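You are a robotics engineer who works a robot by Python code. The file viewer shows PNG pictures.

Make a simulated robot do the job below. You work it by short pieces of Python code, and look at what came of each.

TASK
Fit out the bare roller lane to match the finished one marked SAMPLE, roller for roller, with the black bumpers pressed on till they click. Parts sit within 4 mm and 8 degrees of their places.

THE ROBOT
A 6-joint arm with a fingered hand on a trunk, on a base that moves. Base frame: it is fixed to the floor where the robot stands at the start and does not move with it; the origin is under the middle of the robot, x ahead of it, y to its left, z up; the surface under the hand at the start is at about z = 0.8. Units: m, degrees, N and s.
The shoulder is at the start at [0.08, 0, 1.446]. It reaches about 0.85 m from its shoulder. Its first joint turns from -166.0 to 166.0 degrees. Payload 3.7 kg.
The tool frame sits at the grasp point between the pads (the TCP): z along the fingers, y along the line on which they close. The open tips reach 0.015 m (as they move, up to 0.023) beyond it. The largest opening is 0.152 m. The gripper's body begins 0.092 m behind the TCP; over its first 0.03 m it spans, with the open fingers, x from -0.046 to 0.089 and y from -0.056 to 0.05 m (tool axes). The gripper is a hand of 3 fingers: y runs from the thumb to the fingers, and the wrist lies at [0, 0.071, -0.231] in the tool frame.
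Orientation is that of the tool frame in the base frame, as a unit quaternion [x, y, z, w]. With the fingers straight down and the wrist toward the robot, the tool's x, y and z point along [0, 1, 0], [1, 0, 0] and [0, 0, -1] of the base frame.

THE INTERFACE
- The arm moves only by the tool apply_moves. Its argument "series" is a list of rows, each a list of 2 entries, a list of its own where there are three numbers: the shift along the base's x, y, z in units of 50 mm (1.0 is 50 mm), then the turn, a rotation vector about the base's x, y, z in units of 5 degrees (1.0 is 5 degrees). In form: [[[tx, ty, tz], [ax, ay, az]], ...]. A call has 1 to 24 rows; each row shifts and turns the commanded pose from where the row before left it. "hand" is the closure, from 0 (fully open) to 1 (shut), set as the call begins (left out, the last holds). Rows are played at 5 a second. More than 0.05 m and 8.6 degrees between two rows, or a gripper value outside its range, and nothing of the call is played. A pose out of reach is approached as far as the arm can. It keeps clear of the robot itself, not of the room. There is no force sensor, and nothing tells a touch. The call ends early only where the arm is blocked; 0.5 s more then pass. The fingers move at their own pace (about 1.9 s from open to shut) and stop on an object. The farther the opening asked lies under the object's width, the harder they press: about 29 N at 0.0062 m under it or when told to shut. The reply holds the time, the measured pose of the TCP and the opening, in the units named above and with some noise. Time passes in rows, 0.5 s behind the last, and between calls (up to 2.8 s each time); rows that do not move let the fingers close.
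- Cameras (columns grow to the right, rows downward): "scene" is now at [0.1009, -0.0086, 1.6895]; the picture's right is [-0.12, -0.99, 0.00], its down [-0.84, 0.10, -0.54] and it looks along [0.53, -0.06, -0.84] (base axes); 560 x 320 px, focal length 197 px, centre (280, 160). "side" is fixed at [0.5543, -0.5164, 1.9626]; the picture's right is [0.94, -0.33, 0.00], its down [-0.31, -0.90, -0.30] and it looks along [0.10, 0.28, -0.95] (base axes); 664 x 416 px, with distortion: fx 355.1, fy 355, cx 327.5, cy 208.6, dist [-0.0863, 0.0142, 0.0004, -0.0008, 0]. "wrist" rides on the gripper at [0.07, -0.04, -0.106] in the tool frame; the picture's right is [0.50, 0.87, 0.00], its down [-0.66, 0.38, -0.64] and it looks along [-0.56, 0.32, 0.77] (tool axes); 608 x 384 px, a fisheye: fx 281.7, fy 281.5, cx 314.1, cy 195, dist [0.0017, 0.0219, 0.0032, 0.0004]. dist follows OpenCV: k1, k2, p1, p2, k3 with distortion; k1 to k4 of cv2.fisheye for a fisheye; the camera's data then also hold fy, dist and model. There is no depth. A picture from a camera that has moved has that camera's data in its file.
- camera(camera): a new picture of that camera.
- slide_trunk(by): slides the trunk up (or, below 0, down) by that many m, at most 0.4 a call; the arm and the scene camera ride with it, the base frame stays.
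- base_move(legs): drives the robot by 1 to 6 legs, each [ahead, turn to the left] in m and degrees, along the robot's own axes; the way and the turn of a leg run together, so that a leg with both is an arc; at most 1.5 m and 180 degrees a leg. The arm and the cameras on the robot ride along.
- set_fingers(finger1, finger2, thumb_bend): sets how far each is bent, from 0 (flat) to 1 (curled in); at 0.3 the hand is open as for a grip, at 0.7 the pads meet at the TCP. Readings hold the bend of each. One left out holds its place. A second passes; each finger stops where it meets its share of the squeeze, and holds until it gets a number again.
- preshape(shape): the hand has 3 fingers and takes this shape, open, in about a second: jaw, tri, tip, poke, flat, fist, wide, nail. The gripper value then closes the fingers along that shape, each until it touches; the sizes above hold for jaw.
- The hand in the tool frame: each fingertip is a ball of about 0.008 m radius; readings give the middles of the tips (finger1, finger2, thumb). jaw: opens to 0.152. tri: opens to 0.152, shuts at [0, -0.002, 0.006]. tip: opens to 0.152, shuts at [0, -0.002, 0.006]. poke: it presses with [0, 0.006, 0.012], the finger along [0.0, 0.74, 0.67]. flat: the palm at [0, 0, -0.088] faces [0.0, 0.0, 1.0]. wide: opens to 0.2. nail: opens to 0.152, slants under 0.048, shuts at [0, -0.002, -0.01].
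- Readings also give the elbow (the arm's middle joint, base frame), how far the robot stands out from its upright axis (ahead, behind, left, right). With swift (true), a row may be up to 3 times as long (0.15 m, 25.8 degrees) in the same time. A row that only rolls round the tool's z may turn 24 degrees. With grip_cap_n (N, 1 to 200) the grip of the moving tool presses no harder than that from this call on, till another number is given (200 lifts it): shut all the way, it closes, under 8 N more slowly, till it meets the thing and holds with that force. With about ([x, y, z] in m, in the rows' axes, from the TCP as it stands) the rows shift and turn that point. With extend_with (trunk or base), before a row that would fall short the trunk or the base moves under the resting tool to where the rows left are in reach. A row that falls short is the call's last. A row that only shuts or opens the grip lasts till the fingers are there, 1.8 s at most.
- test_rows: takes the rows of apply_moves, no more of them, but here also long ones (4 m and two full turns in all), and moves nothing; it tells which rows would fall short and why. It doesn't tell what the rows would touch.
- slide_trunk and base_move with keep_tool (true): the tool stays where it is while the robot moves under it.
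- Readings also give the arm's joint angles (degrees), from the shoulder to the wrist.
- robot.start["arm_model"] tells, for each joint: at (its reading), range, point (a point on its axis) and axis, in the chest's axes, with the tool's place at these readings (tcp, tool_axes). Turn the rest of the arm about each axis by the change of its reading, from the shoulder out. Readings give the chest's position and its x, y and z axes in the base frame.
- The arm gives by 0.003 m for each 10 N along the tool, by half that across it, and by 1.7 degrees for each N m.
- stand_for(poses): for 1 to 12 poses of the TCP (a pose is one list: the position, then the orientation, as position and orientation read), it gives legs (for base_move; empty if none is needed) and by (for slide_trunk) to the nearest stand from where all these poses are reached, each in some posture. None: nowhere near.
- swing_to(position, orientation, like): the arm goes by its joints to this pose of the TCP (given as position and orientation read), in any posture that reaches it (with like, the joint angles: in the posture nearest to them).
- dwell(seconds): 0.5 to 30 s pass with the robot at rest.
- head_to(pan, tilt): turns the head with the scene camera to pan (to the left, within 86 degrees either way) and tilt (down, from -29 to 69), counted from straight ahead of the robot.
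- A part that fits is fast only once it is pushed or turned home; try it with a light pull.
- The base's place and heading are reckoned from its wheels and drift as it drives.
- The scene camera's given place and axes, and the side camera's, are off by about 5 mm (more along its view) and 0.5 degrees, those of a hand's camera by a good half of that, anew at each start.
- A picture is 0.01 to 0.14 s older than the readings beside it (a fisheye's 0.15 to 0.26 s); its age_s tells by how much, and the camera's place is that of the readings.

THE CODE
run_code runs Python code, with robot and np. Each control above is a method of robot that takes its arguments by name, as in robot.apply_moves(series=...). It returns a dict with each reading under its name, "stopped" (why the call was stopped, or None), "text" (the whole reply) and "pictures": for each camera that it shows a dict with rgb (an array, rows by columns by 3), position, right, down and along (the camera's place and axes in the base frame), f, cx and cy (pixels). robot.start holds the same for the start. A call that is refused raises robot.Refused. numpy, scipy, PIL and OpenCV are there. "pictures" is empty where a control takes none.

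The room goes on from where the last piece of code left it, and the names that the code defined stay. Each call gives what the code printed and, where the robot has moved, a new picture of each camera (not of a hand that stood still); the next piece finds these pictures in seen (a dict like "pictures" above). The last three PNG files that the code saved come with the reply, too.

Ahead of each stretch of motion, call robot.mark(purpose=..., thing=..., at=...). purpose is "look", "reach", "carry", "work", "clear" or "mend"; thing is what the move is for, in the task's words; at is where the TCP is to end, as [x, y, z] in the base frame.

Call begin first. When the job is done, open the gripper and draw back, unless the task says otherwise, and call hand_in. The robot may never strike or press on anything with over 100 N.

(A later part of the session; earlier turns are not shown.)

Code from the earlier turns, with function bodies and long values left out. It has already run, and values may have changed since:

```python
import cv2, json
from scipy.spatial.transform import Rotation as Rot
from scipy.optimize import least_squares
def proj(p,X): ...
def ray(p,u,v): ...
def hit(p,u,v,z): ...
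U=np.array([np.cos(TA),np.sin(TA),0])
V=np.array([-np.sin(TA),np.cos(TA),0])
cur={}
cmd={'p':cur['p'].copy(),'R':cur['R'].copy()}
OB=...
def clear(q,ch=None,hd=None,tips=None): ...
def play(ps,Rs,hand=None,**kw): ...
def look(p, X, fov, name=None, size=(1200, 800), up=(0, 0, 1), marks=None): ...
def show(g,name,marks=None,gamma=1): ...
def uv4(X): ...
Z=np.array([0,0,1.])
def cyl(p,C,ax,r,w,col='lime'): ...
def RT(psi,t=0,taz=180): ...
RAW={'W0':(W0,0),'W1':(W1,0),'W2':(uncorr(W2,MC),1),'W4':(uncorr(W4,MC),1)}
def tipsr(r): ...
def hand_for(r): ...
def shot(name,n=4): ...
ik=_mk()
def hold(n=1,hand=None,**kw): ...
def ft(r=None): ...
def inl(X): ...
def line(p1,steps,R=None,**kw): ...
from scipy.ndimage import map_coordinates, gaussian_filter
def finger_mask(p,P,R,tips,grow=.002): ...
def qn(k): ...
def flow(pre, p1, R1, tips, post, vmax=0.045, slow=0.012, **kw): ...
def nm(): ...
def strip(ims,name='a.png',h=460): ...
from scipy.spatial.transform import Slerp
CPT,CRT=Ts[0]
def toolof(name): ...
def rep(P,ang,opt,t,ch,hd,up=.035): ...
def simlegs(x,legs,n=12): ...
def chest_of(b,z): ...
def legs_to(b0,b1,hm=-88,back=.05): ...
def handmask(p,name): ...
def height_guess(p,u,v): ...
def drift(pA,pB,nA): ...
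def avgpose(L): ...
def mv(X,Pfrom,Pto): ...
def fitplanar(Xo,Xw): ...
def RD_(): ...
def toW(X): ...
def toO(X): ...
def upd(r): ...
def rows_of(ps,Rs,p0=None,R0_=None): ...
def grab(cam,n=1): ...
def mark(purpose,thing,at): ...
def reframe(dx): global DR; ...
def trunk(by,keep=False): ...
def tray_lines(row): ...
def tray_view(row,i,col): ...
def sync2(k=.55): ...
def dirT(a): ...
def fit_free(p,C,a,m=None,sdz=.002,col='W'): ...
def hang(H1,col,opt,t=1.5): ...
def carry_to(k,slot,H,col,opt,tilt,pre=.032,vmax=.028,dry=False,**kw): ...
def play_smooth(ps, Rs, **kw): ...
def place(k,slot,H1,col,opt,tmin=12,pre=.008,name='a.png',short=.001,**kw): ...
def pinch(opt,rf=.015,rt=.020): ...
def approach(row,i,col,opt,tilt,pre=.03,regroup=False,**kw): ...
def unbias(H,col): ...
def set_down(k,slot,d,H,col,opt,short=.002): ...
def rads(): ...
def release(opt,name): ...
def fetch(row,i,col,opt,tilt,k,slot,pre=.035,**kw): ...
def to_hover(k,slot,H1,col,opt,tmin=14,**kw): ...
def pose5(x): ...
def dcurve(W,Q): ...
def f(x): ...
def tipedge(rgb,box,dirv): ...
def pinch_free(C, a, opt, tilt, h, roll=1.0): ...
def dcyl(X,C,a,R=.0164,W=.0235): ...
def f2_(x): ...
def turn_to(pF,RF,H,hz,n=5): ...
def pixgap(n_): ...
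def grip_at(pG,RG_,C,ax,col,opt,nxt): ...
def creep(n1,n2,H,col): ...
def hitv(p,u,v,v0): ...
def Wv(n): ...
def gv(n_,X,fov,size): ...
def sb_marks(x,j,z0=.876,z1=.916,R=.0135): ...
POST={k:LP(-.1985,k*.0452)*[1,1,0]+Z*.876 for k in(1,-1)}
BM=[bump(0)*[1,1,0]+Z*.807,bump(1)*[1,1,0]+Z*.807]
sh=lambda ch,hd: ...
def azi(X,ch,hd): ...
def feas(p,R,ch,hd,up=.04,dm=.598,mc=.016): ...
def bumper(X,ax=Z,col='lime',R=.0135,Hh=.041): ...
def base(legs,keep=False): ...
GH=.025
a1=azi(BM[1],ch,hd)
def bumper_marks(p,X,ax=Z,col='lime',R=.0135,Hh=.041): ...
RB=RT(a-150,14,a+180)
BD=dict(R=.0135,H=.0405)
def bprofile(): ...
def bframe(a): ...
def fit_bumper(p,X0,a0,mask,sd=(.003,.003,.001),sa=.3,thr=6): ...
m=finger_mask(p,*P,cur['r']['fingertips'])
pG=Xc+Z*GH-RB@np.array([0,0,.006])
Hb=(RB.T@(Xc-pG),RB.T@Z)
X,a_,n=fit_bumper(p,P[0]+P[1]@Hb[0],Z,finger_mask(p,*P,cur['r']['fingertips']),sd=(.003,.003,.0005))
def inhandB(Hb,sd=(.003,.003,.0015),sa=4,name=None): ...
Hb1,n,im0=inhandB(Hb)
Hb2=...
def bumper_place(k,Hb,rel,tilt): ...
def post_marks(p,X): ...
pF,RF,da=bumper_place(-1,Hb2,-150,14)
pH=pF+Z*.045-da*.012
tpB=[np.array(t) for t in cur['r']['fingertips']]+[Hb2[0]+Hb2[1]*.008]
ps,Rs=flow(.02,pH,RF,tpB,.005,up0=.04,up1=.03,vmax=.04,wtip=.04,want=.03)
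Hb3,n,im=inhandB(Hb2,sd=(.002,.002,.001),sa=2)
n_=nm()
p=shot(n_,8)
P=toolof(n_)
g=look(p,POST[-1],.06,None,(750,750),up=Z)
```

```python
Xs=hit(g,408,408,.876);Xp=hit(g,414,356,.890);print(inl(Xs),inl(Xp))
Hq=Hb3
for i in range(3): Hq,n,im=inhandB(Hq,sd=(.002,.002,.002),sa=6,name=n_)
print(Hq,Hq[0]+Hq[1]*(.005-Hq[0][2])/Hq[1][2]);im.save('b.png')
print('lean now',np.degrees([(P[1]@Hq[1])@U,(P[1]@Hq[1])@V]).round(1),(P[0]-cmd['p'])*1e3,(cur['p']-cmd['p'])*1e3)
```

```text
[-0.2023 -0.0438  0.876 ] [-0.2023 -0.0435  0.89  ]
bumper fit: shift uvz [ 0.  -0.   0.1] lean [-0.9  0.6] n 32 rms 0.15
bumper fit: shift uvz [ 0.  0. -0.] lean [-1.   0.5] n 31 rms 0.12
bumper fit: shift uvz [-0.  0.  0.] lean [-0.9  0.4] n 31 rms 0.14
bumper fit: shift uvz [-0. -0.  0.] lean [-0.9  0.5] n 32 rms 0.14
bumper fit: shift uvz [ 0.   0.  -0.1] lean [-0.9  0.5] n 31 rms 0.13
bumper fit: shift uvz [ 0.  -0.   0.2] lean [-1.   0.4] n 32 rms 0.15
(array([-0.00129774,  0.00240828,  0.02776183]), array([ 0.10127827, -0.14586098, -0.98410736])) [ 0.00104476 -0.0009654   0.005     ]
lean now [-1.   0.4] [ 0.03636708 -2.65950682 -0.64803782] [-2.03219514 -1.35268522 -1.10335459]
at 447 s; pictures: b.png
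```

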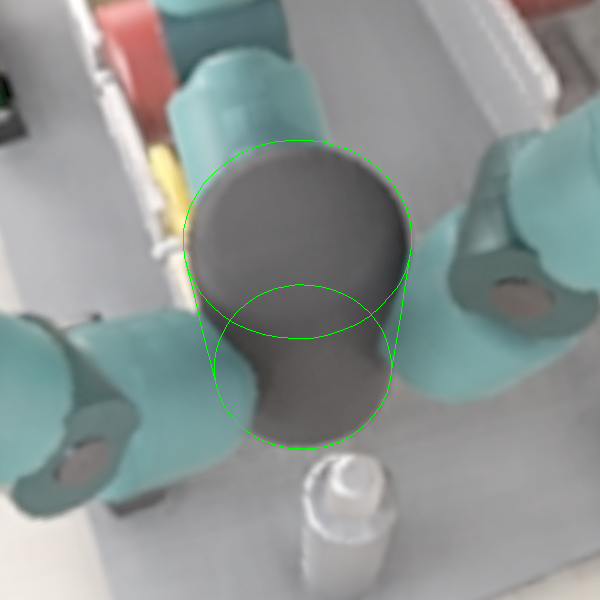

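```python
Hb=(CPT+(Hq[0]-CPT)*1.016,Hq[1]);print(Hb)
def onto_pin(Xp,P,Hb,z1):
    Rc=Rot.from_rotvec(np.cross(P[1]@Hb[1],Z)*.7).as_matrix();B0=P[0]+P[1]@Hb[0];d=(Xp-B0)*[1,1,0]
    zb=np.mean([P[0][2],cur['p'][2],cmd['p'][2]])+(P[1]@Hb[0])[2];R1=Rc@cmd['R'];p0=cmd['p']+cmd['R']@Hb[0]-R1@Hb[0];print('to go',(d*1e3).round(1),'bottom z %.4f'%zb)
    dz=z1-zb;hs=(zb-.8935)/-dz
    ps=[p0+d*a+Z*dz*b for a,b in((.35,.08),(.8,.3*hs/.77),(1,.6*hs/.77),(1,hs),(1,hs+(1-hs)*.35),(1,hs+(1-hs)*.7),(1,1),(1,1))];play(ps,[R1]*len(ps));ft()
def post_view(k,Hb,name='a.png'):
    n_=nm();p=shot(n_,6);P=toolof(n_);H,n,im=inhandB((CPT+(Hb[0]-CPT)/1.016,Hb[1]),sd=(.002,.002,.003),sa=3,name=n_);H=(CPT+(H[0]-CPT)*1.016,H[1]);B=P[0]+P[1]@H[0]
    print('in hand',(H[0]*1e3).round(1),H[1].round(3),'bottom',inl(B),'tool-cmd',((P[0]-cmd['p'])*1e3).round(1),((cur['p']-cmd['p'])*1e3).round(1))
    g=look(p,B-Z*.005,.08,None,(700,800),up=Z);strip([show(g,None,bumper_marks(p,B,P[1]@H[1],R=.0137)+post_marks(p,B*[1,1,0]+Z*.876),.8),show(g,None,None,.8)],name,h=800);return H
onto_pin((Xs+Xp)/2,P,Hb,.882);Hn=post_view(-1,Hb)
```

```text
(array([-0.00244   ,  0.0030892 ,  0.02990273]), array([ 0.10127827, -0.14586098, -0.98410736]))
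to go [  5.3 -12.2  -0. ] bottom z 0.9187
t 448.7 err [ 0.7 -0.1  0.4] [ 0.04  0.05 -0.15] q [ 61.   52.9  63.3  21.6 -72.1 146.3] chest [ 0.21897028 -0.04539466  1.2233    ] bend [0.65, 0.65, 0.63] open 0.0276
t 448.7 r [18.7 17.9 19.8] z [5.6 4.8 5. ] bend [0.65, 0.65, 0.63] stopped None
bumper fit: shift uvz [-0.5 -1.8  5.5] lean [-2.5 -0. ] n 32 rms 0.61
bumper fit: shift uvz [-0.  -0.2  1.1] lean [-2.5 -1.1] n 32 rms 0.57
in hand [ 0.3  1.7 23.6] [ 0.138 -0.121 -0.983] bottom [-0.2027 -0.0437  0.8894] tool-cmd [ 0.9 -1.2  0.1] [ 0.7 -0.1  0.4]
at 449 s; pictures: scene, wrist, side, a.png
```

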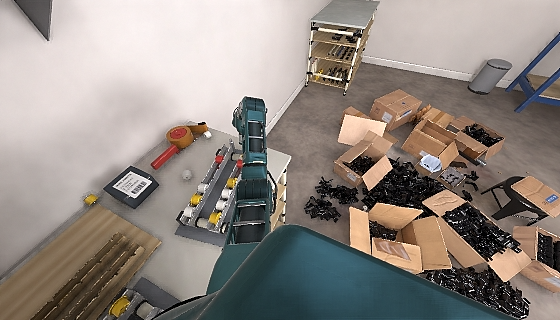

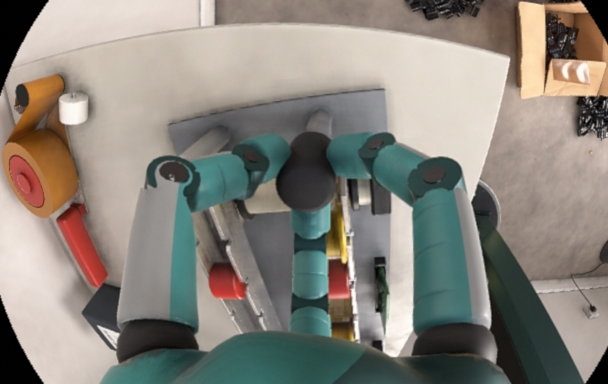

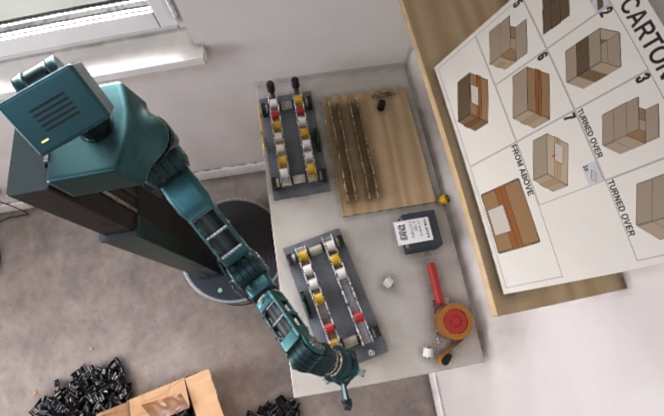

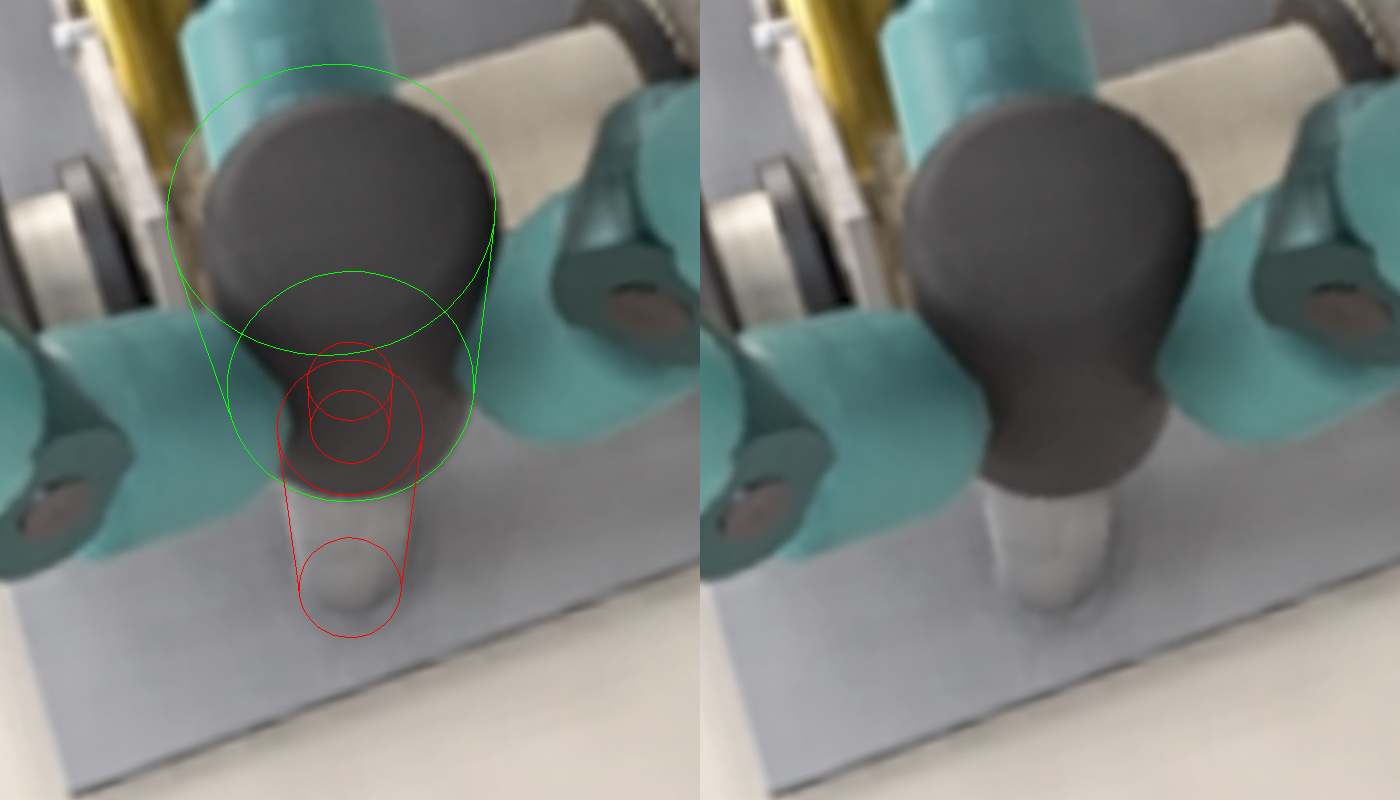

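```python
def bshift(n1,n2):
    a,b=[gaussian_filter(RAW[n][0]['rgb'].astype(float).mean(2),.6) for n in(n1,n2)];o=[]
    for I in(a,b):
        pr=I[195:222,301:312].mean(1);lo,hi=pr[:4].mean(),pr[-4:].mean();th=(lo+hi)/2;k=np.argmax(pr>th);o.append(195+k-1+(th-pr[k-1])/(pr[k]-pr[k-1]))
    return round(o[1]-o[0],2)
nref=list(RAW)[-2];print(bshift(nref,list(RAW)[-1]))
mark('work','black bumper',cmd['p']-Z*.006);pS=cmd['p'].copy()
for dz in(.004,.008,.012):
    line(pS-Z*dz,[1,1]);n_=nm();shot(n_,3);P=toolof(n_);print('aim bottom %.4f'%(.882-dz),'lag %.1f %.1f'%((cur['p']-cmd['p'])[2]*1e3,(P[0]-cmd['p'])[2]*1e3),'slip px',bshift(nref,n_));ft()
p=Wv(n_);B=P[0]+P[1]@Hb[0];show(look(p,B-Z*.005,.08,None,(700,800),up=Z),'a.png',bumper_marks(p,B,P[1]@Hb[1],R=.0137),.8)
```

```text
-0.34
t 449.6 err [-1.5 -0.9 -0.6] [-0.01 -0.1  -0.13] q [ 61.   52.6  63.   21.7 -71.5 146.1] chest [ 0.21886845 -0.04509527  1.2233    ] bend [0.65, 0.65, 0.63] open 0.027
aim bottom 0.8780 lag -0.6 -0.4 slip px 0.28
t 449.6 r [18.7 17.9 19.8] z [5.6 4.8 5. ] bend [0.65, 0.65, 0.63] stopped None
t 450.5 err [-0.7  0.4 -0.1] [-0.01 -0.1  -0.13] q [ 61.1  52.3  62.7  21.7 -71.  145.9] chest [ 0.21886906 -0.04519527  1.2233    ] bend [0.65, 0.65, 0.63] open 0.027
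aim bottom 0.8740 lag -0.1 -0.5 slip px -0.35
t 450.5 r [18.7 17.9 19.8] z [5.6 4.8 5. ] bend [0.65, 0.65, 0.63] stopped None
t 451.4 err [ 0.1 -1.6  2.8] [ 0.05 -0.22 -0.28] q [ 61.1  52.2  62.5  21.8 -70.7 145.7] chest [ 0.21867089 -0.04549648  1.2221    ] bend [0.65, 0.65, 0.63] open 0.0269
aim bottom 0.8700 lag 2.8 3.0 slip px -0.37
t 451.4 r [18.7 17.9 19.8] z [5.6 4.8 5. ] bend [0.65, 0.65, 0.63] stopped None
at 451 s; pictures: scene, wrist, side, a.png
```

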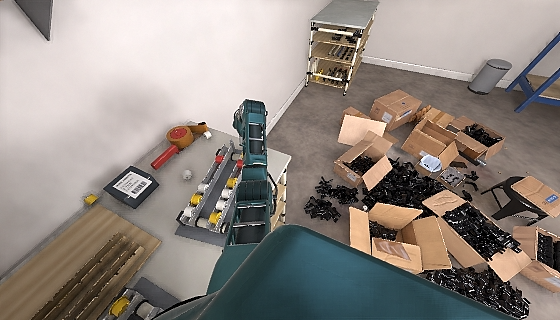

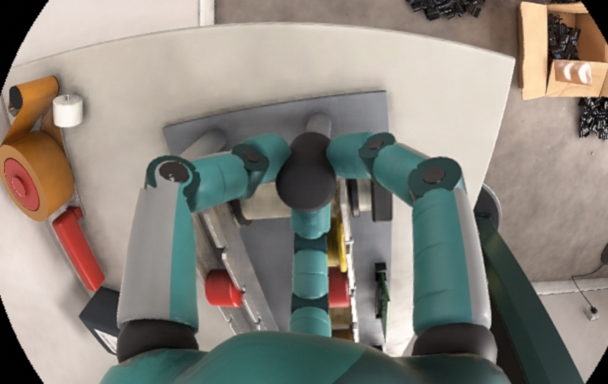

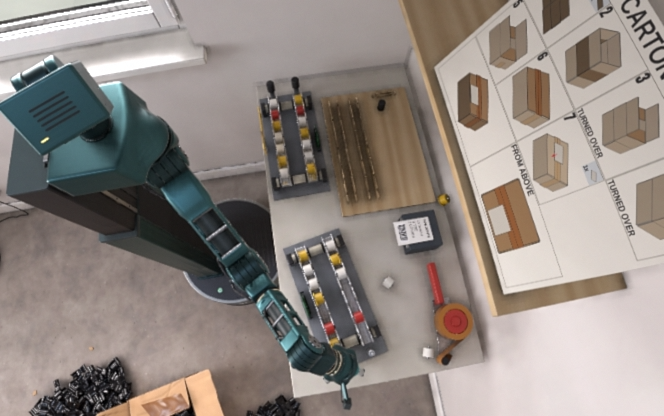

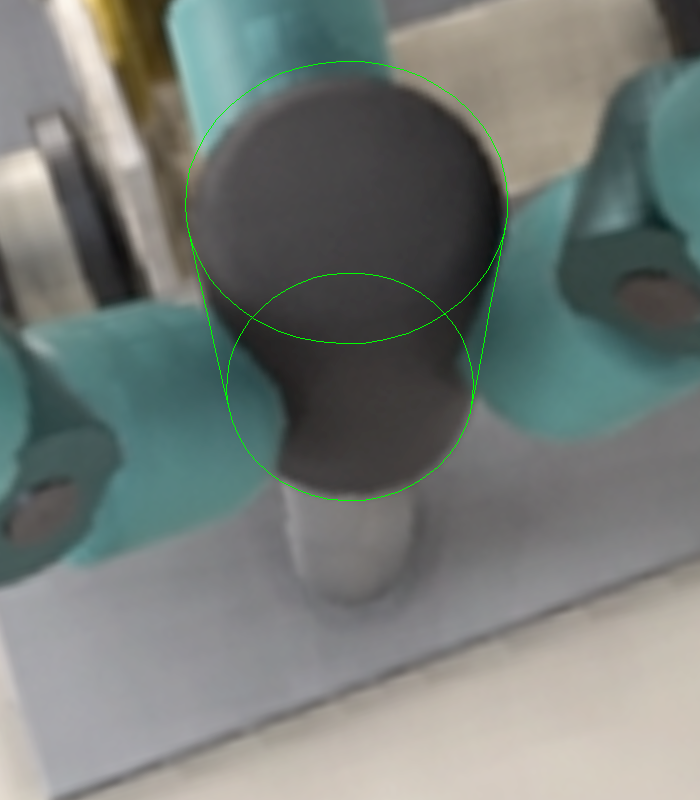

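```python
for dz in(.016,.020):
    line(pS-Z*dz,[1,1]);n_=nm();shot(n_,3);P=toolof(n_);print('aim bottom %.4f'%(.882-dz),'lag %.1f %.1f'%((cur['p']-cmd['p'])[2]*1e3,(P[0]-cmd['p'])[2]*1e3),'slip px',bshift(nref,n_));ft()
    if abs(bshift(nref,n_))>4: break
p=Wv(n_);B=P[0]+P[1]@Hb[0];show(look(p,B-Z*.005,.08,None,(700,800),up=Z),'a.png',bumper_marks(p,B,P[1]@Hb[1],R=.0137),.8)
```

```text
t 452.3 err [ 0.  -1.6  6.5] [-0.26 -0.12 -0.29] q [ 61.1  52.1  62.5  21.9 -70.4 145.6] chest [ 0.21756481 -0.04450321  1.2234    ] bend [0.65, 0.66, 0.63] open 0.027
aim bottom 0.8660 lag 6.5 6.5 slip px -0.38
t 452.3 r [18.7 17.9 19.8] z [5.6 4.8 5. ] bend [0.65, 0.66, 0.63] stopped None
t 453.2 err [-0.6 -0.9  9.9] [-0.42 -0.32 -0.23] q [ 61.1  52.   62.4  22.  -70.  145.5] chest [ 0.21705872 -0.04350628  1.2217    ] bend [0.65, 0.66, 0.63] open 0.0275
aim bottom 0.8620 lag 9.9 9.8 slip px -0.07
t 453.2 r [18.7 18.3 19.8] z [5.6 3.5 5. ] bend [0.65, 0.66, 0.63] stopped None
at 453 s; pictures: scene, wrist, side, a.png
```

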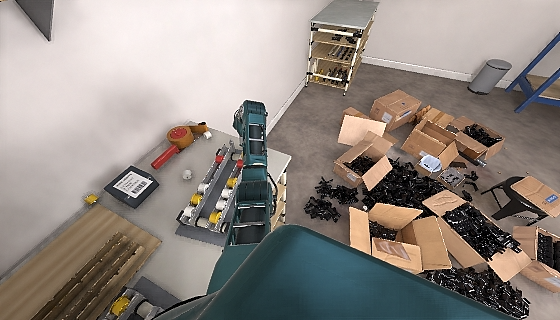

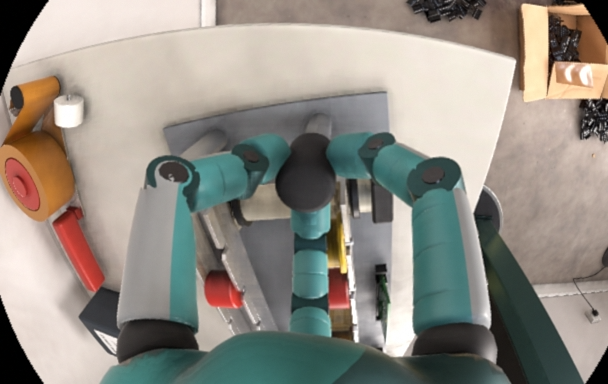

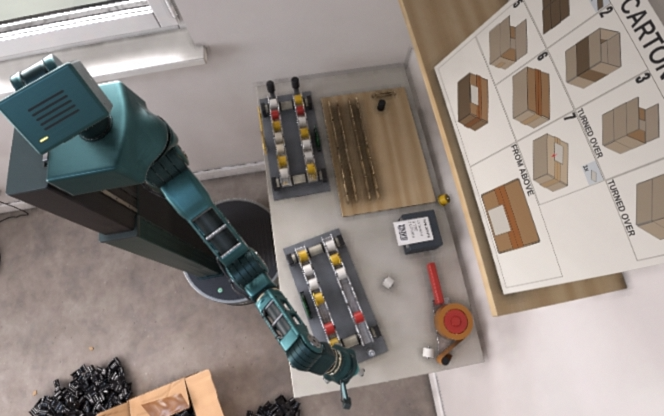

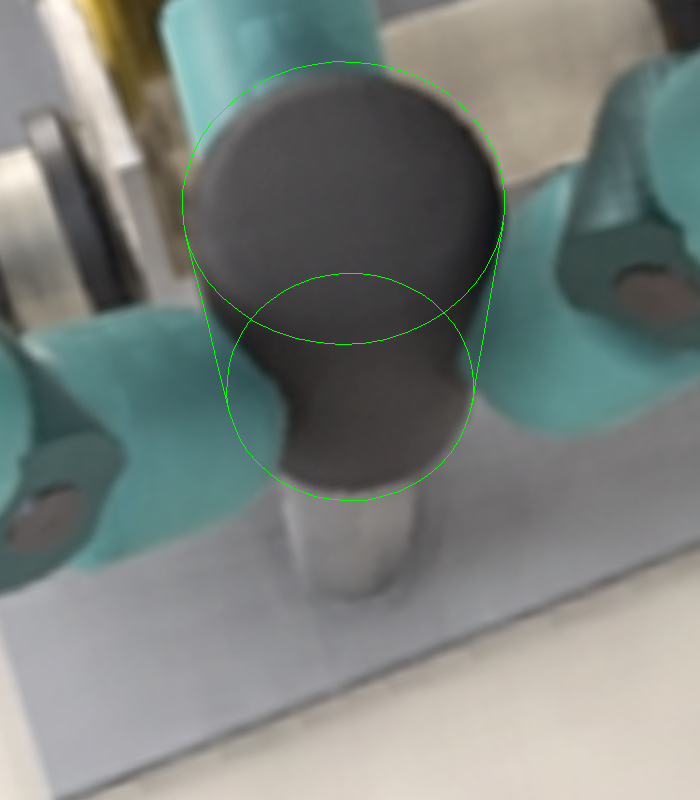

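```python
def camrise(n1,n2):
    pA=Wv(n1);pB=dict(pA);pB['rgb']=RAW[n2][0]['rgb']
    ga,gb=[cv2.cvtColor(p['rgb'],cv2.COLOR_RGB2GRAY) for p in(pA,pB)];gb=np.clip(gb*(ga.mean()/gb.mean()),0,255).astype(np.uint8)
    m=handmask(pA,n1);m[120:215,265:345]=1;m[:,430:]|=0
    F=cv2.goodFeaturesToTrack(ga,300,.01,5,mask=(m==0).astype(np.uint8))[:,0];Xs=[]
    for f in F:
        X=height_guess(pA,*f)
        if X is None and ray(pA,*f)[2]<-.3: X=hit(pA,*f,0.05)
        Xs.append(X)
    F=np.array([f for f,X in zip(F,Xs) if X is not None],np.float32);Xs=np.array([X for X in Xs if X is not None])
    F2,st,er=cv2.calcOpticalFlowPyrLK(ga,gb,F.reshape(-1,1,2),None,winSize=(11,11),maxLevel=2);F2=F2.reshape(-1,2);k=st.ravel()==1;c=toolof(n1)[0]
    r=least_squares(lambda x:((proj(pA,Rot.from_rotvec(x[3:]).apply(Xs[k]-c)+c+x[:3])-F2[k])/.25).ravel(),np.zeros(6),x_scale=1e-3,loss='cauchy');return (-r.x[:3]*1e3).round(1)
L=list(RAW);nC=L[-3];print([(n,camrise(nC,n)) for n in L[-5:]])
line(pS-Z*.0062,[.3,.7,1,1,1]);n_=nm();shot(n_,4);P=toolof(n_);print('aim bottom %.4f'%(.882-.0062),'lag %.1f %.1f'%((cur['p']-cmd['p'])[2]*1e3,(P[0]-cmd['p'])[2]*1e3),'slip px',bshift(nref,n_),'rise',camrise(nC,n_));ft()
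```

```text
[('W151', array([ 0.4, -0.2,  5.4])), ('W152', array([ 0.2, -0. ,  1.6])), ('W153', array([ 0.,  0., -0.])), ('W154', array([ 0. , -0.1, -0.2])), ('W155', array([ 0. , -0.1, -0.6]))]
t 454.7 err [-0.6 -1.  -3.1] [ 0.41  0.1  -0.19] q [ 61.1  52.4  62.6  21.7 -71.2 145.9] chest [ 0.21957454 -0.04609098  1.222     ] bend [0.65, 0.65, 0.63] open 0.027
aim bottom 0.8758 lag -3.1 -2.6 slip px -0.79 rise [-0.  -0.   0.5]
t 454.7 r [18.7 18.2 19.8] z [5.6 4.4 5. ] bend [0.65, 0.65, 0.63] stopped None
at 455 s; pictures: scene, wrist, side
```

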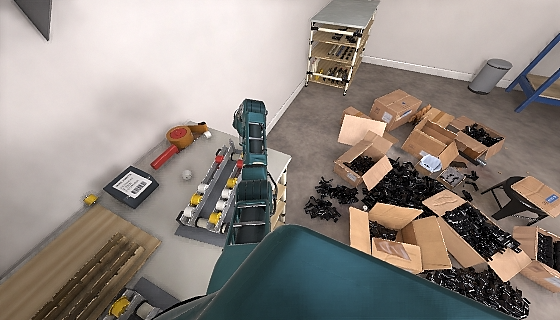

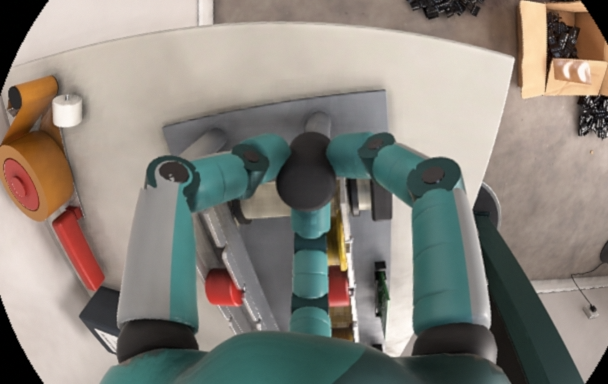

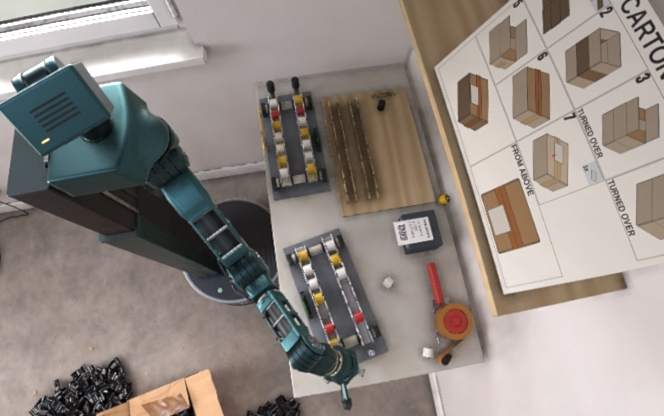

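```python
def letgo_bumper(dz0):
    mark('clear','black bumper',cmd['p']+Z*.05);p0=cmd['p']+Z*dz0
    play([p0]*2,[cmd['R']]*2,hand=float(hand_for(.031)));ft()
letgo_bumper(-.0028);assert rads().min()>.027
nN=nm();shot(nN);sync2(.3)
GH=.023;a1=azi(BM[1],cur['ch'],cur['hd']);print([t for t in range(0,35) if feas(BM[1]+Z*GH-RT(a1-165,t,a1+180)@[0,0,.006],RT(a1-165,t,a1+180),cur['ch'],cur['hd'],dm=.6,mc=.012)])
RB=RT(a1-165,27,a1+180);pG=BM[1]+Z*GH-RB@np.array([0,0,.006]);mark('reach','black bumper',pG)
ps,Rs=flow(.04,pG+Z*.042,RB,[np.array(t) for t in tipsr(.033)],.01,up0=.03,up1=.03,want=.03)
play_smooth(ps+ps[-1:],Rs+Rs[-1:]);ft()
n_=nm();p=shot(n_);P=toolof(n_);print((P[0]-cmd['p'])*1e3)
m=finger_mask(p,*P,cur['r']['fingertips']);BD['R']=.01372;BD['H']=.041;X,a_,n=fit_bumper(p,BM[1],Z,m,sd=(.003,.003,.003));X,a_,n=fit_bumper(p,BM[1],Z,m,sd=(.003,.003,.0005))
show(look(p,BM[1]+Z*.025,.12,None,(800,800),up=U),'a.png',bumper_marks(p,X),.55)
```

```text
t 455.6 err [-0.7 -1.3 -0.7] [-0.   -0.11 -0.29] q [ 61.1  52.2  62.8  21.8 -70.9 145.8] chest [ 0.21937271 -0.04579221  1.2221    ] bend [0.62, 0.62, 0.6] open 0.0365
t 455.6 r [23.7 24.2 25.2] z [6.1 5.7 5. ] bend [0.62, 0.62, 0.6] stopped None
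Traceback (most recent call last):
  File "code176", line 4, in <module>
    letgo_bumper(-.0028);assert rads().min()>.027
                                ^^^^^^^^^^^^^^^^^
AssertionError
at 456 s; pictures: scene, wrist, side
```

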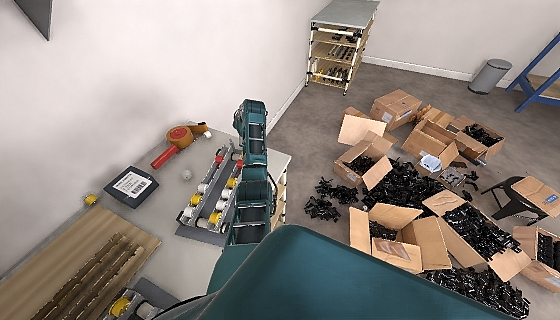

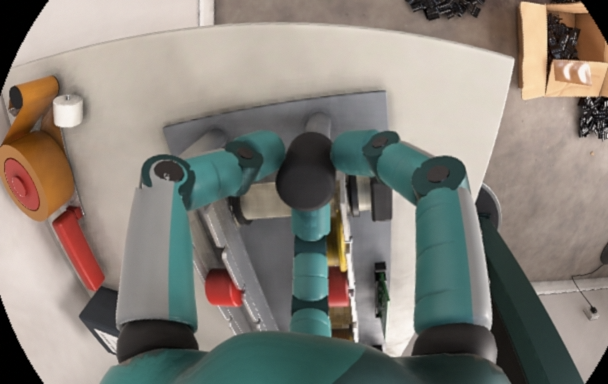

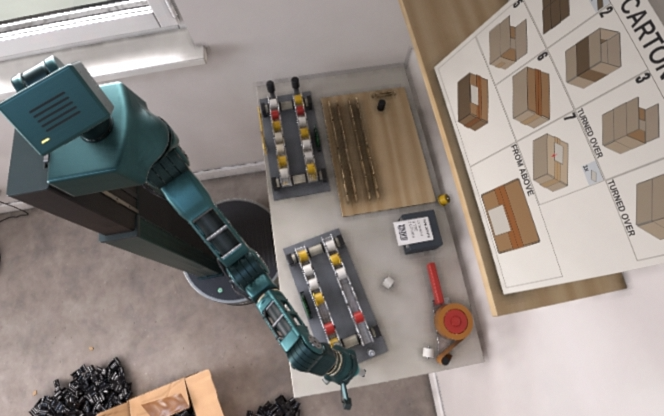

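```python
nN=nm();shot(nN);sync2(.3);OB['bN']=(*(uv4(POST[-1])[0]+np.array([-.014,.014])),*(uv4(POST[-1])[1]+np.array([-.014,.014])),.79,.917);del OB['bump2']
GH=.023;a1=azi(BM[1],cur['ch'],cur['hd']);print([t for t in range(0,35) if feas(BM[1]+Z*GH-RT(a1-165,t,a1+180)@[0,0,.006],RT(a1-165,t,a1+180),cur['ch'],cur['hd'],dm=.6,mc=.012)])
RB=RT(a1-165,27,a1+180);pG=BM[1]+Z*GH-RB@np.array([0,0,.006]);mark('reach','black bumper',pG)
ps,Rs=flow(.04,pG+Z*.042,RB,[np.array(t) for t in tipsr(.033)],.01,up0=.03,up1=.03,want=.03)
play_smooth(ps+ps[-1:],Rs+Rs[-1:],hand=float(hand_for(.033)));ft()
n_=nm();p=shot(n_);P=toolof(n_);print((P[0]-cmd['p'])*1e3)
m=finger_mask(p,*P,cur['r']['fingertips']);BD['R']=.01372;BD['H']=.041;X,a_,n=fit_bumper(p,BM[1],Z,m,sd=(.003,.003,.003));X,a_,n=fit_bumper(p,BM[1],Z,m,sd=(.003,.003,.0005))
show(look(p,BM[1]+Z*.025,.12,None,(800,800),up=U),'a.png',bumper_marks(p,X),.55)
```

```text
[24, 25, 26, 27, 28]
{'arm': 0.017, 'tip': 0.03, 'margin': 15.5, 'zmax': 0.994, 'q': [-24.0, 52.0, 50.0, 19.0, -38.0, 153.0]}
t 459.4 err [-0.7  0.2 -0.5] [ 0.14  0.41 -0.04] q [ 16.5  57.7  65.9  20.8 -75.3 156.1] chest [ 0.21777152 -0.04560197  1.2227    ] bend [0.57, 0.57, 0.57] open 0.0493
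t 462.8 err [-1.1  0.2  0.3] [-0.27  0.11 -0.03] q [-23.3  51.9  48.3  19.1 -35.9 151.8] chest [ 0.2178703  -0.04540137  1.2227    ] bend [0.57, 0.57, 0.57] open 0.0493
t 462.8 r [31.9 33.1 33.1] z [6.4 5.8 7.2] bend [0.57, 0.57, 0.57] stopped None
[ 0.29535282 -0.40341239 -0.55464962]
bumper fit: shift uvz [-0.  -0.3 -0.6] lean [-0. -0.] n 67 rms 0.16
bumper fit: shift uvz [ 0.  -0.5 -0.1] lean [ 0. -0.] n 67 rms 0.18
at 463 s; pictures: scene, wrist, side, a.png
```

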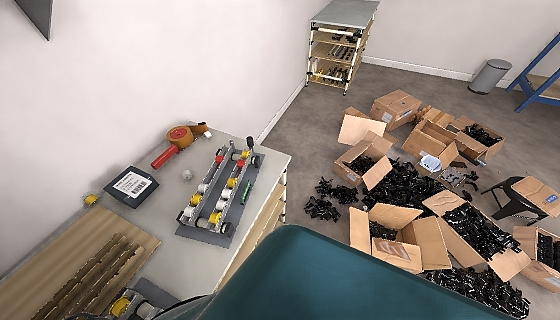

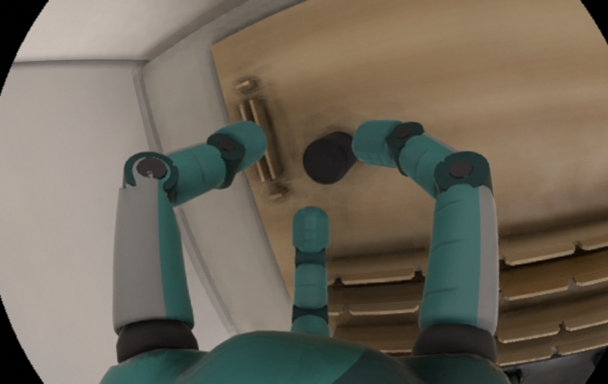

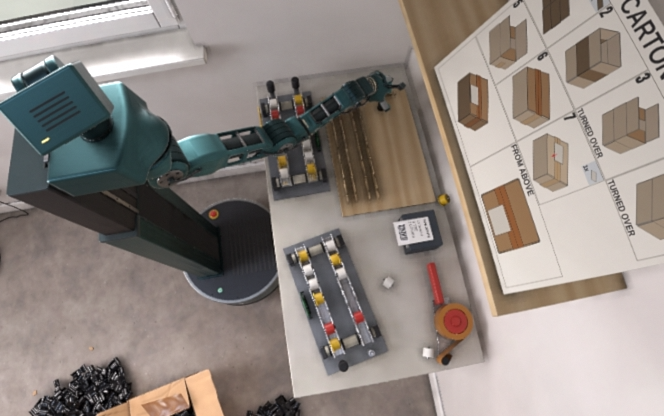

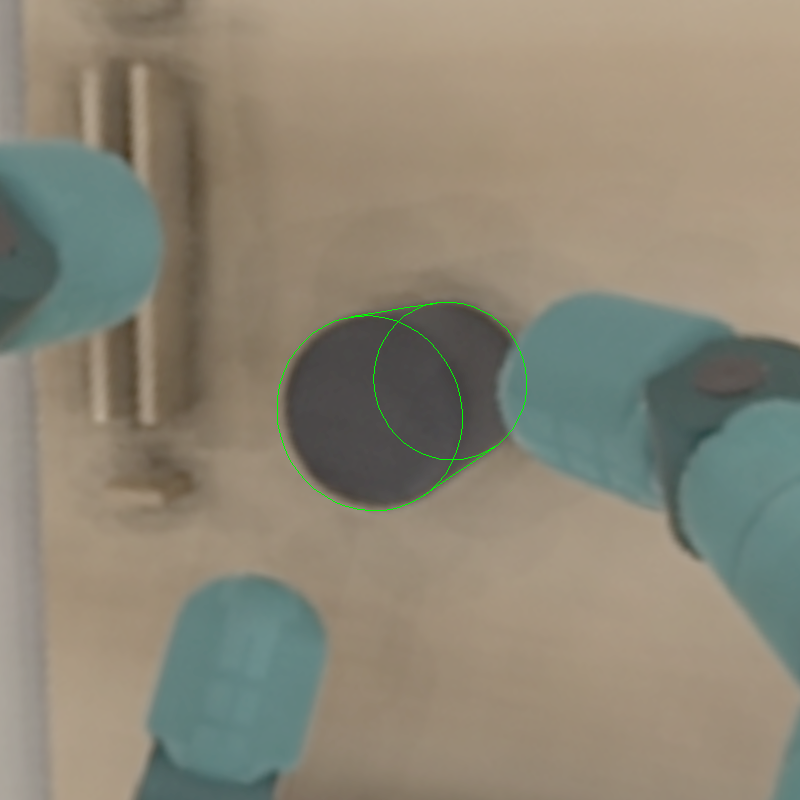

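```python
e=sync2(.4);Xc=(X+cmd['p']-P[0])*[1,1,0]+Z*.807;pG=Xc+Z*GH-RB@np.array([0,0,.006]);q,d=ik(pG,RB,cur['ch'],cur['hd']);print(d,clear(q),[uv4(pG+RB@t) for t in tipsr(.033)])
h=(cmd['p']-pG)*[0,0,1];play([pG+h*s for s in(.92,.68,.4,.16,.03,0)],[RB]*6)
Hb=(RB.T@(Xc-pG),RB.T@Z)
hold(3,hand=float(hand_for(.0185)),grip_cap_n=20);ft();upd(robot.dwell(seconds=.5));ft()
Hb1,n,im0=inhandB(Hb)
if rads().max()<.025:
    mark('carry','black bumper',POST[1]+Z*GH);line(cmd['p']+Z*.035,[.05,.2,.5,.8,1,1]);ft();Hb2,n,im=inhandB(Hb1);print(Hb,Hb1,Hb2);strip([im0,im],'a.png',h=600)
else: im0.save('a.png')
```

```text
0.5944944813240772 {'upper': (0.02111393803130708, 'ssign'), 'fore': (0.031113938031307083, 'ssign'), 'wrist': (0.06004046261832013, 'tray'), 'cam': (0.09932332959108717, 'wall')} [array([0.9625, 0.2696, 0.8261]), array([0.927 , 0.3138, 0.8194]), array([0.9777, 0.3215, 0.8445])]
t 464.2 err [-0.6  0.8  0.7] [-0.33  0.02 -0.04] q [-23.3  52.6  37.8  25.1 -26.8 144.8] chest [ 0.21777091 -0.04550197  1.2227    ] bend [0.57, 0.57, 0.57] open 0.0493
t 465.7 err [-0.8  0.8  0.7] [-0.33  0.02 -0.04] q [-23.3  52.5  37.8  25.1 -26.8 144.8] chest [ 0.21767091 -0.04550258  1.2227    ] bend [0.64, 0.64, 0.64] open 0.0273
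t 465.7 r [20.2 19.4 18.9] z [4.6 5.2 5. ] bend [0.64, 0.64, 0.64] stopped None
t 466.2 r [20.2 19.4 18.9] z [4.6 5.2 5. ] bend [0.64, 0.64, 0.64] stopped None
bumper fit: shift uvz [1.1 0.4 1.7] lean [-8.8 -5.2] n 31 rms 0.21
bumper fit: shift uvz [0.  0.1 0.3] lean [-8.9 -5.6] n 31 rms 0.15
t 467.9 err [-0.2 -0.7 -1.4] [-0.33  0.02 -0.04] q [-23.2  51.9  46.7  19.9 -34.5 150.8] chest [ 0.2178703  -0.04540137  1.2227    ] bend [0.64, 0.64, 0.64] open 0.0265
t 467.9 r [20.2 19.4 18.9] z [4.6 5.2 5. ] bend [0.64, 0.64, 0.64] stopped None
bumper fit: shift uvz [0.1 0.  0.3] lean [-8.8 -6. ] n 35 rms 0.15
bumper fit: shift uvz [ 0.  -0.1  0.2] lean [-8.6 -6.1] n 35 rms 0.14
(array([-0.00270253,  0.01008599,  0.02649315]), array([ 0.11750139, -0.43852115, -0.89100652])) (array([-0.00215521,  0.00817698,  0.02519864]), array([ 0.09989313, -0.26940968, -0.95783077])) (array([-0.00195635,  0.00793151,  0.02475995]), array([ 0.1091205 , -0.26764134, -0.95731961]))
at 468 s; pictures: scene, wrist, side, a.png
```

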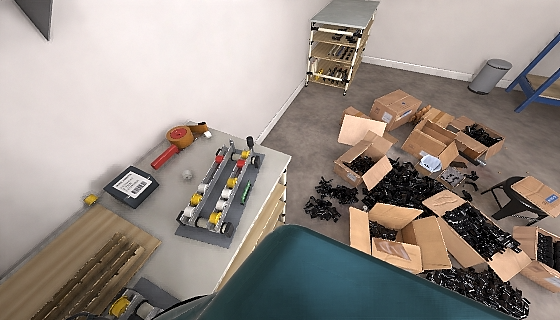

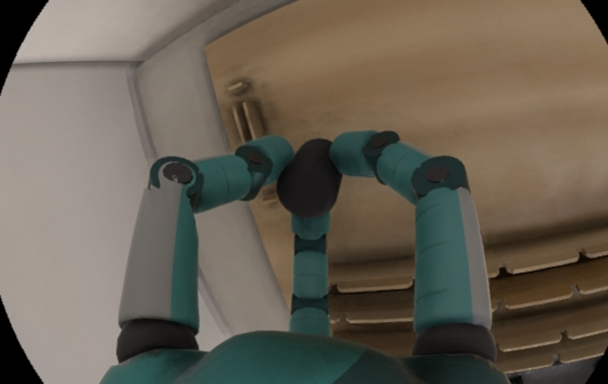

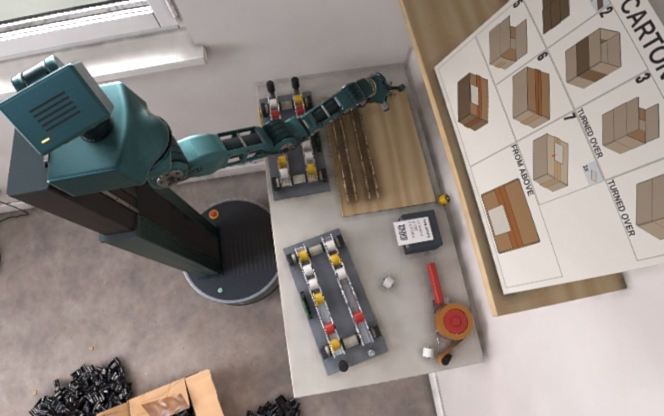

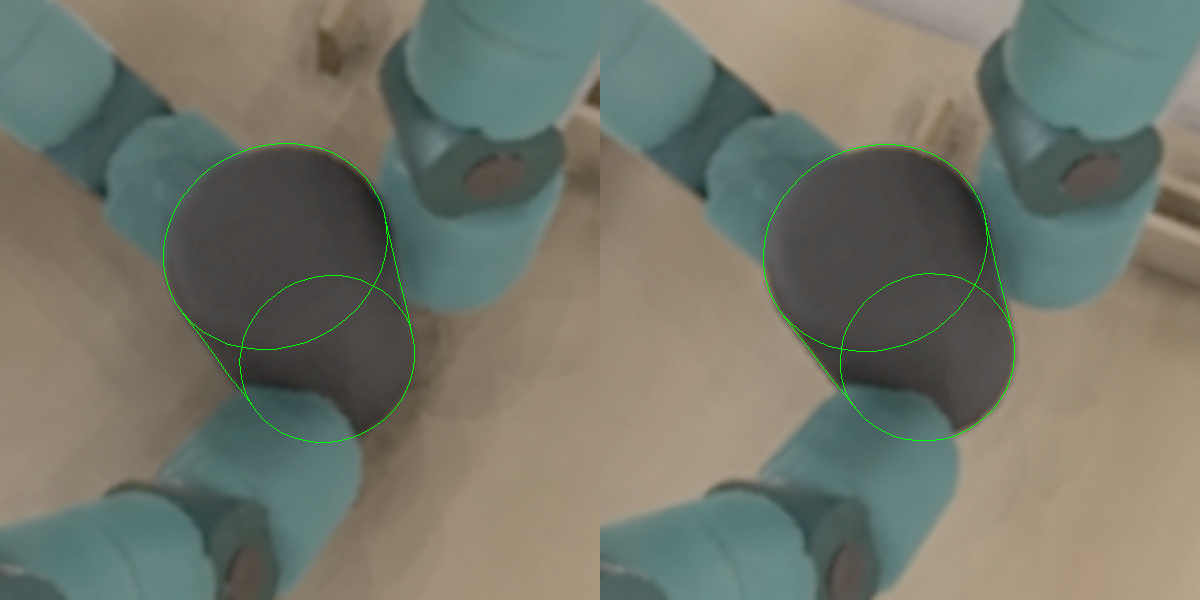

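```python
pF,RF,da=bumper_place(1,Hb2,-162,17);pH=pF+Z*.045-da*.012;print(feas(pF,RF,cur['ch'],cur['hd']),[inl(pF+RF@np.array(t)) for t in tipsr(.03)])
tpB=[np.array(t) for t in cur['r']['fingertips']]+[Hb2[0]+Hb2[1]*.008]
ps,Rs=flow(.015,pH,RF,tpB,.005,up0=.04,up1=.03,vmax=.04,wtip=.04,want=.03)
mark('carry','black bumper',pF);play_smooth(ps+ps[-1:],Rs+Rs[-1:]);ft()
Hb3,n,im=inhandB(Hb2,sd=(.002,.002,.001),sa=2);print(Hb3);n_=nm();p=shot(n_,8);P=toolof(n_)
g=look(p,POST[1],.06,None,(700,700),up=Z);strip([show(g,None,post_marks(p,POST[1]),.9),show(g,None,None,1.3)],'b.png',h=700);im.save('a.png')
```

```text
True [array([-0.2089,  0.0191,  0.8951]), array([-0.1717,  0.0549,  0.8894]), array([-0.2194,  0.0691,  0.9043])]
{'arm': 0.018, 'tip': 0.04, 'margin': 9.6, 'zmax': 1.0, 'q': [52.0, 54.0, 66.0, 13.0, -66.0, 158.0]}
t 471.6 err [-2.   0.  -1.7] [ 0.37  0.41 -0.  ] q [ 18.1  56.5  72.7  17.6 -79.6 162.5] chest [ 0.21777213 -0.04570197  1.2227    ] bend [0.64, 0.64, 0.64] open 0.0261
t 475.3 err [-1.2  0.1 -1.5] [0.06 0.14 0.32] q [ 52.4  53.7  66.2  13.8 -65.7 157.9] chest [ 0.21767274 -0.04580258  1.2227    ] bend [0.64, 0.64, 0.64] open 0.026
t 475.3 r [20.1 19.4 18.9] z [4.7 5.2 5. ] bend [0.64, 0.64, 0.64] stopped None
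bumper fit: shift uvz [ 0.3 -0.5 -0. ] lean [-0.1  0.4] n 32 rms 0.28
bumper fit: shift uvz [-0. -0. -0.] lean [-0.1  0.5] n 32 rms 0.28
(array([-0.00167267,  0.00741987,  0.02499054]), array([ 0.10200273, -0.26521642, -0.95877823]))
at 475 s; pictures: scene, wrist, side, b.png, a.png
```

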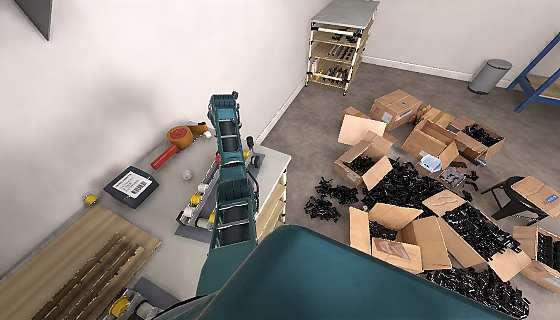

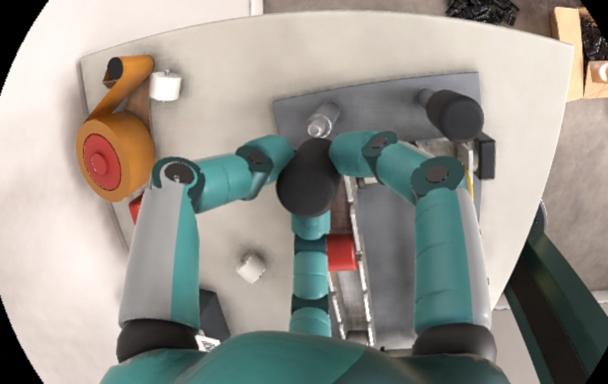

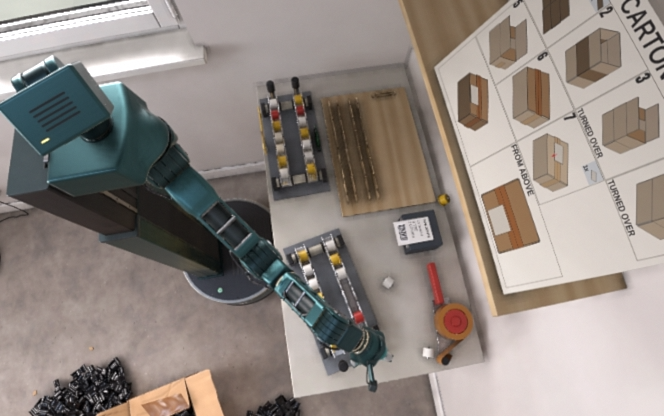

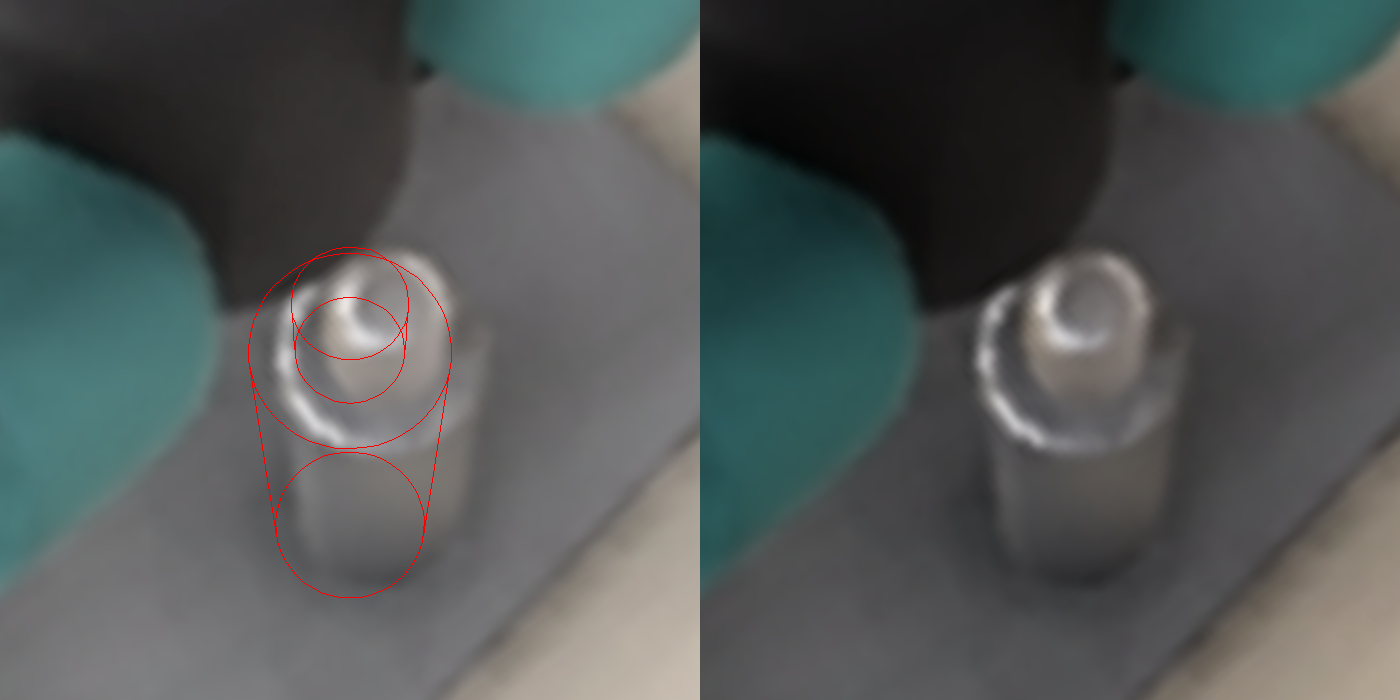

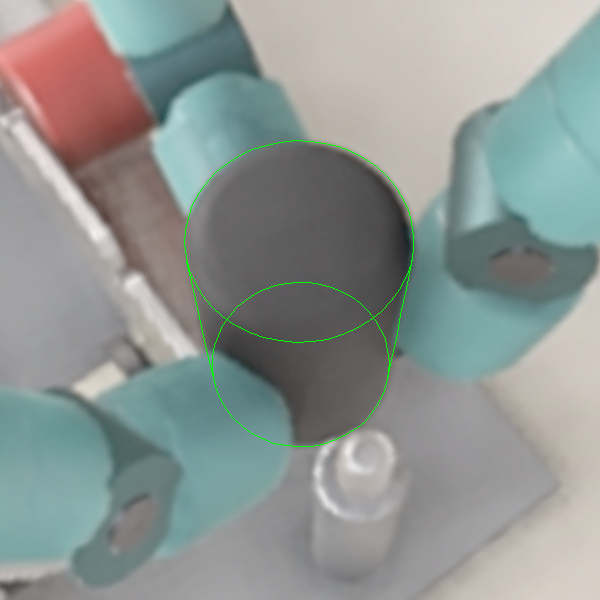

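```python
Xs=hit(g,383,354,.876);Xp=hit(g,389,303,.890);print(inl(Xs),inl(Xp));Hb=Hb3
B0=cmd['p']+cmd['R']@Hb[0];Rz_=Rot.from_euler('z',19,degrees=True).as_matrix();R1=Rz_@cmd['R'];tgt=((Xs+Xp)/2+cmd['p']-P[0])*[1,1,0]+Z*(B0[2]-.004)-(Rz_@da)*.012
print([inl(POST[1]-Z*.003+R1@(np.array(t)-Hb[0])) for t in list(cur['r']['fingertips'])+list(tipsr(.027))],feas(POST[1]-R1@Hb[0],R1,cur['ch'],cur['hd']))
ss=[.15,.5,.85,1,1];Rs=list(Slerp([0,1],Rot.from_matrix([cmd['R'],R1]))(ss).as_matrix());ps=[B0+(tgt-B0)*s-R@Hb[0] for s,R in zip(ss,Rs)];play(ps,Rs)
Hb3,n,im=inhandB(Hb,sd=(.002,.002,.001),sa=2);print(Hb3);n_=nm();p=shot(n_,8);P=toolof(n_);Xg=(Xs+Xp)/2*[1,1,0]+Z*.876
g=look(p,Xg,.06,None,(700,700),up=Z);strip([show(g,None,post_marks(p,Xg),.9),show(g,None,None,1.3)],'b.png',h=700)
```

```text
[-0.2007  0.0474  0.876 ] [-0.2006  0.0478  0.89  ]
[array([-0.2103,  0.0312,  0.8938]), array([-0.1799,  0.0453,  0.8896]), array([-0.2055,  0.0644,  0.8993]), array([-0.2147,  0.026 ,  0.8923]), array([-0.1726,  0.0456,  0.8872]), array([-0.209 ,  0.0716,  0.9006])] True
t 476.8 err [ 0.2 -0.1 -0.2] [ 0.    0.07 -0.05] q [ 57.   56.9  58.   33.3 -69.5 135.4] chest [ 0.21777274 -0.04580197  1.2227    ] bend [0.64, 0.64, 0.64] open 0.026
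bumper fit: shift uvz [-0.   0.2  0.2] lean [-0.4  0.2] n 32 rms 0.28
bumper fit: shift uvz [ 0.  -0.1  0.2] lean [-0.4  0.1] n 32 rms 0.27
(array([-0.00169982,  0.00732262,  0.02460056]), array([ 0.11121139, -0.26238394, -0.95853362]))
at 477 s; pictures: scene, wrist, side, b.png
```

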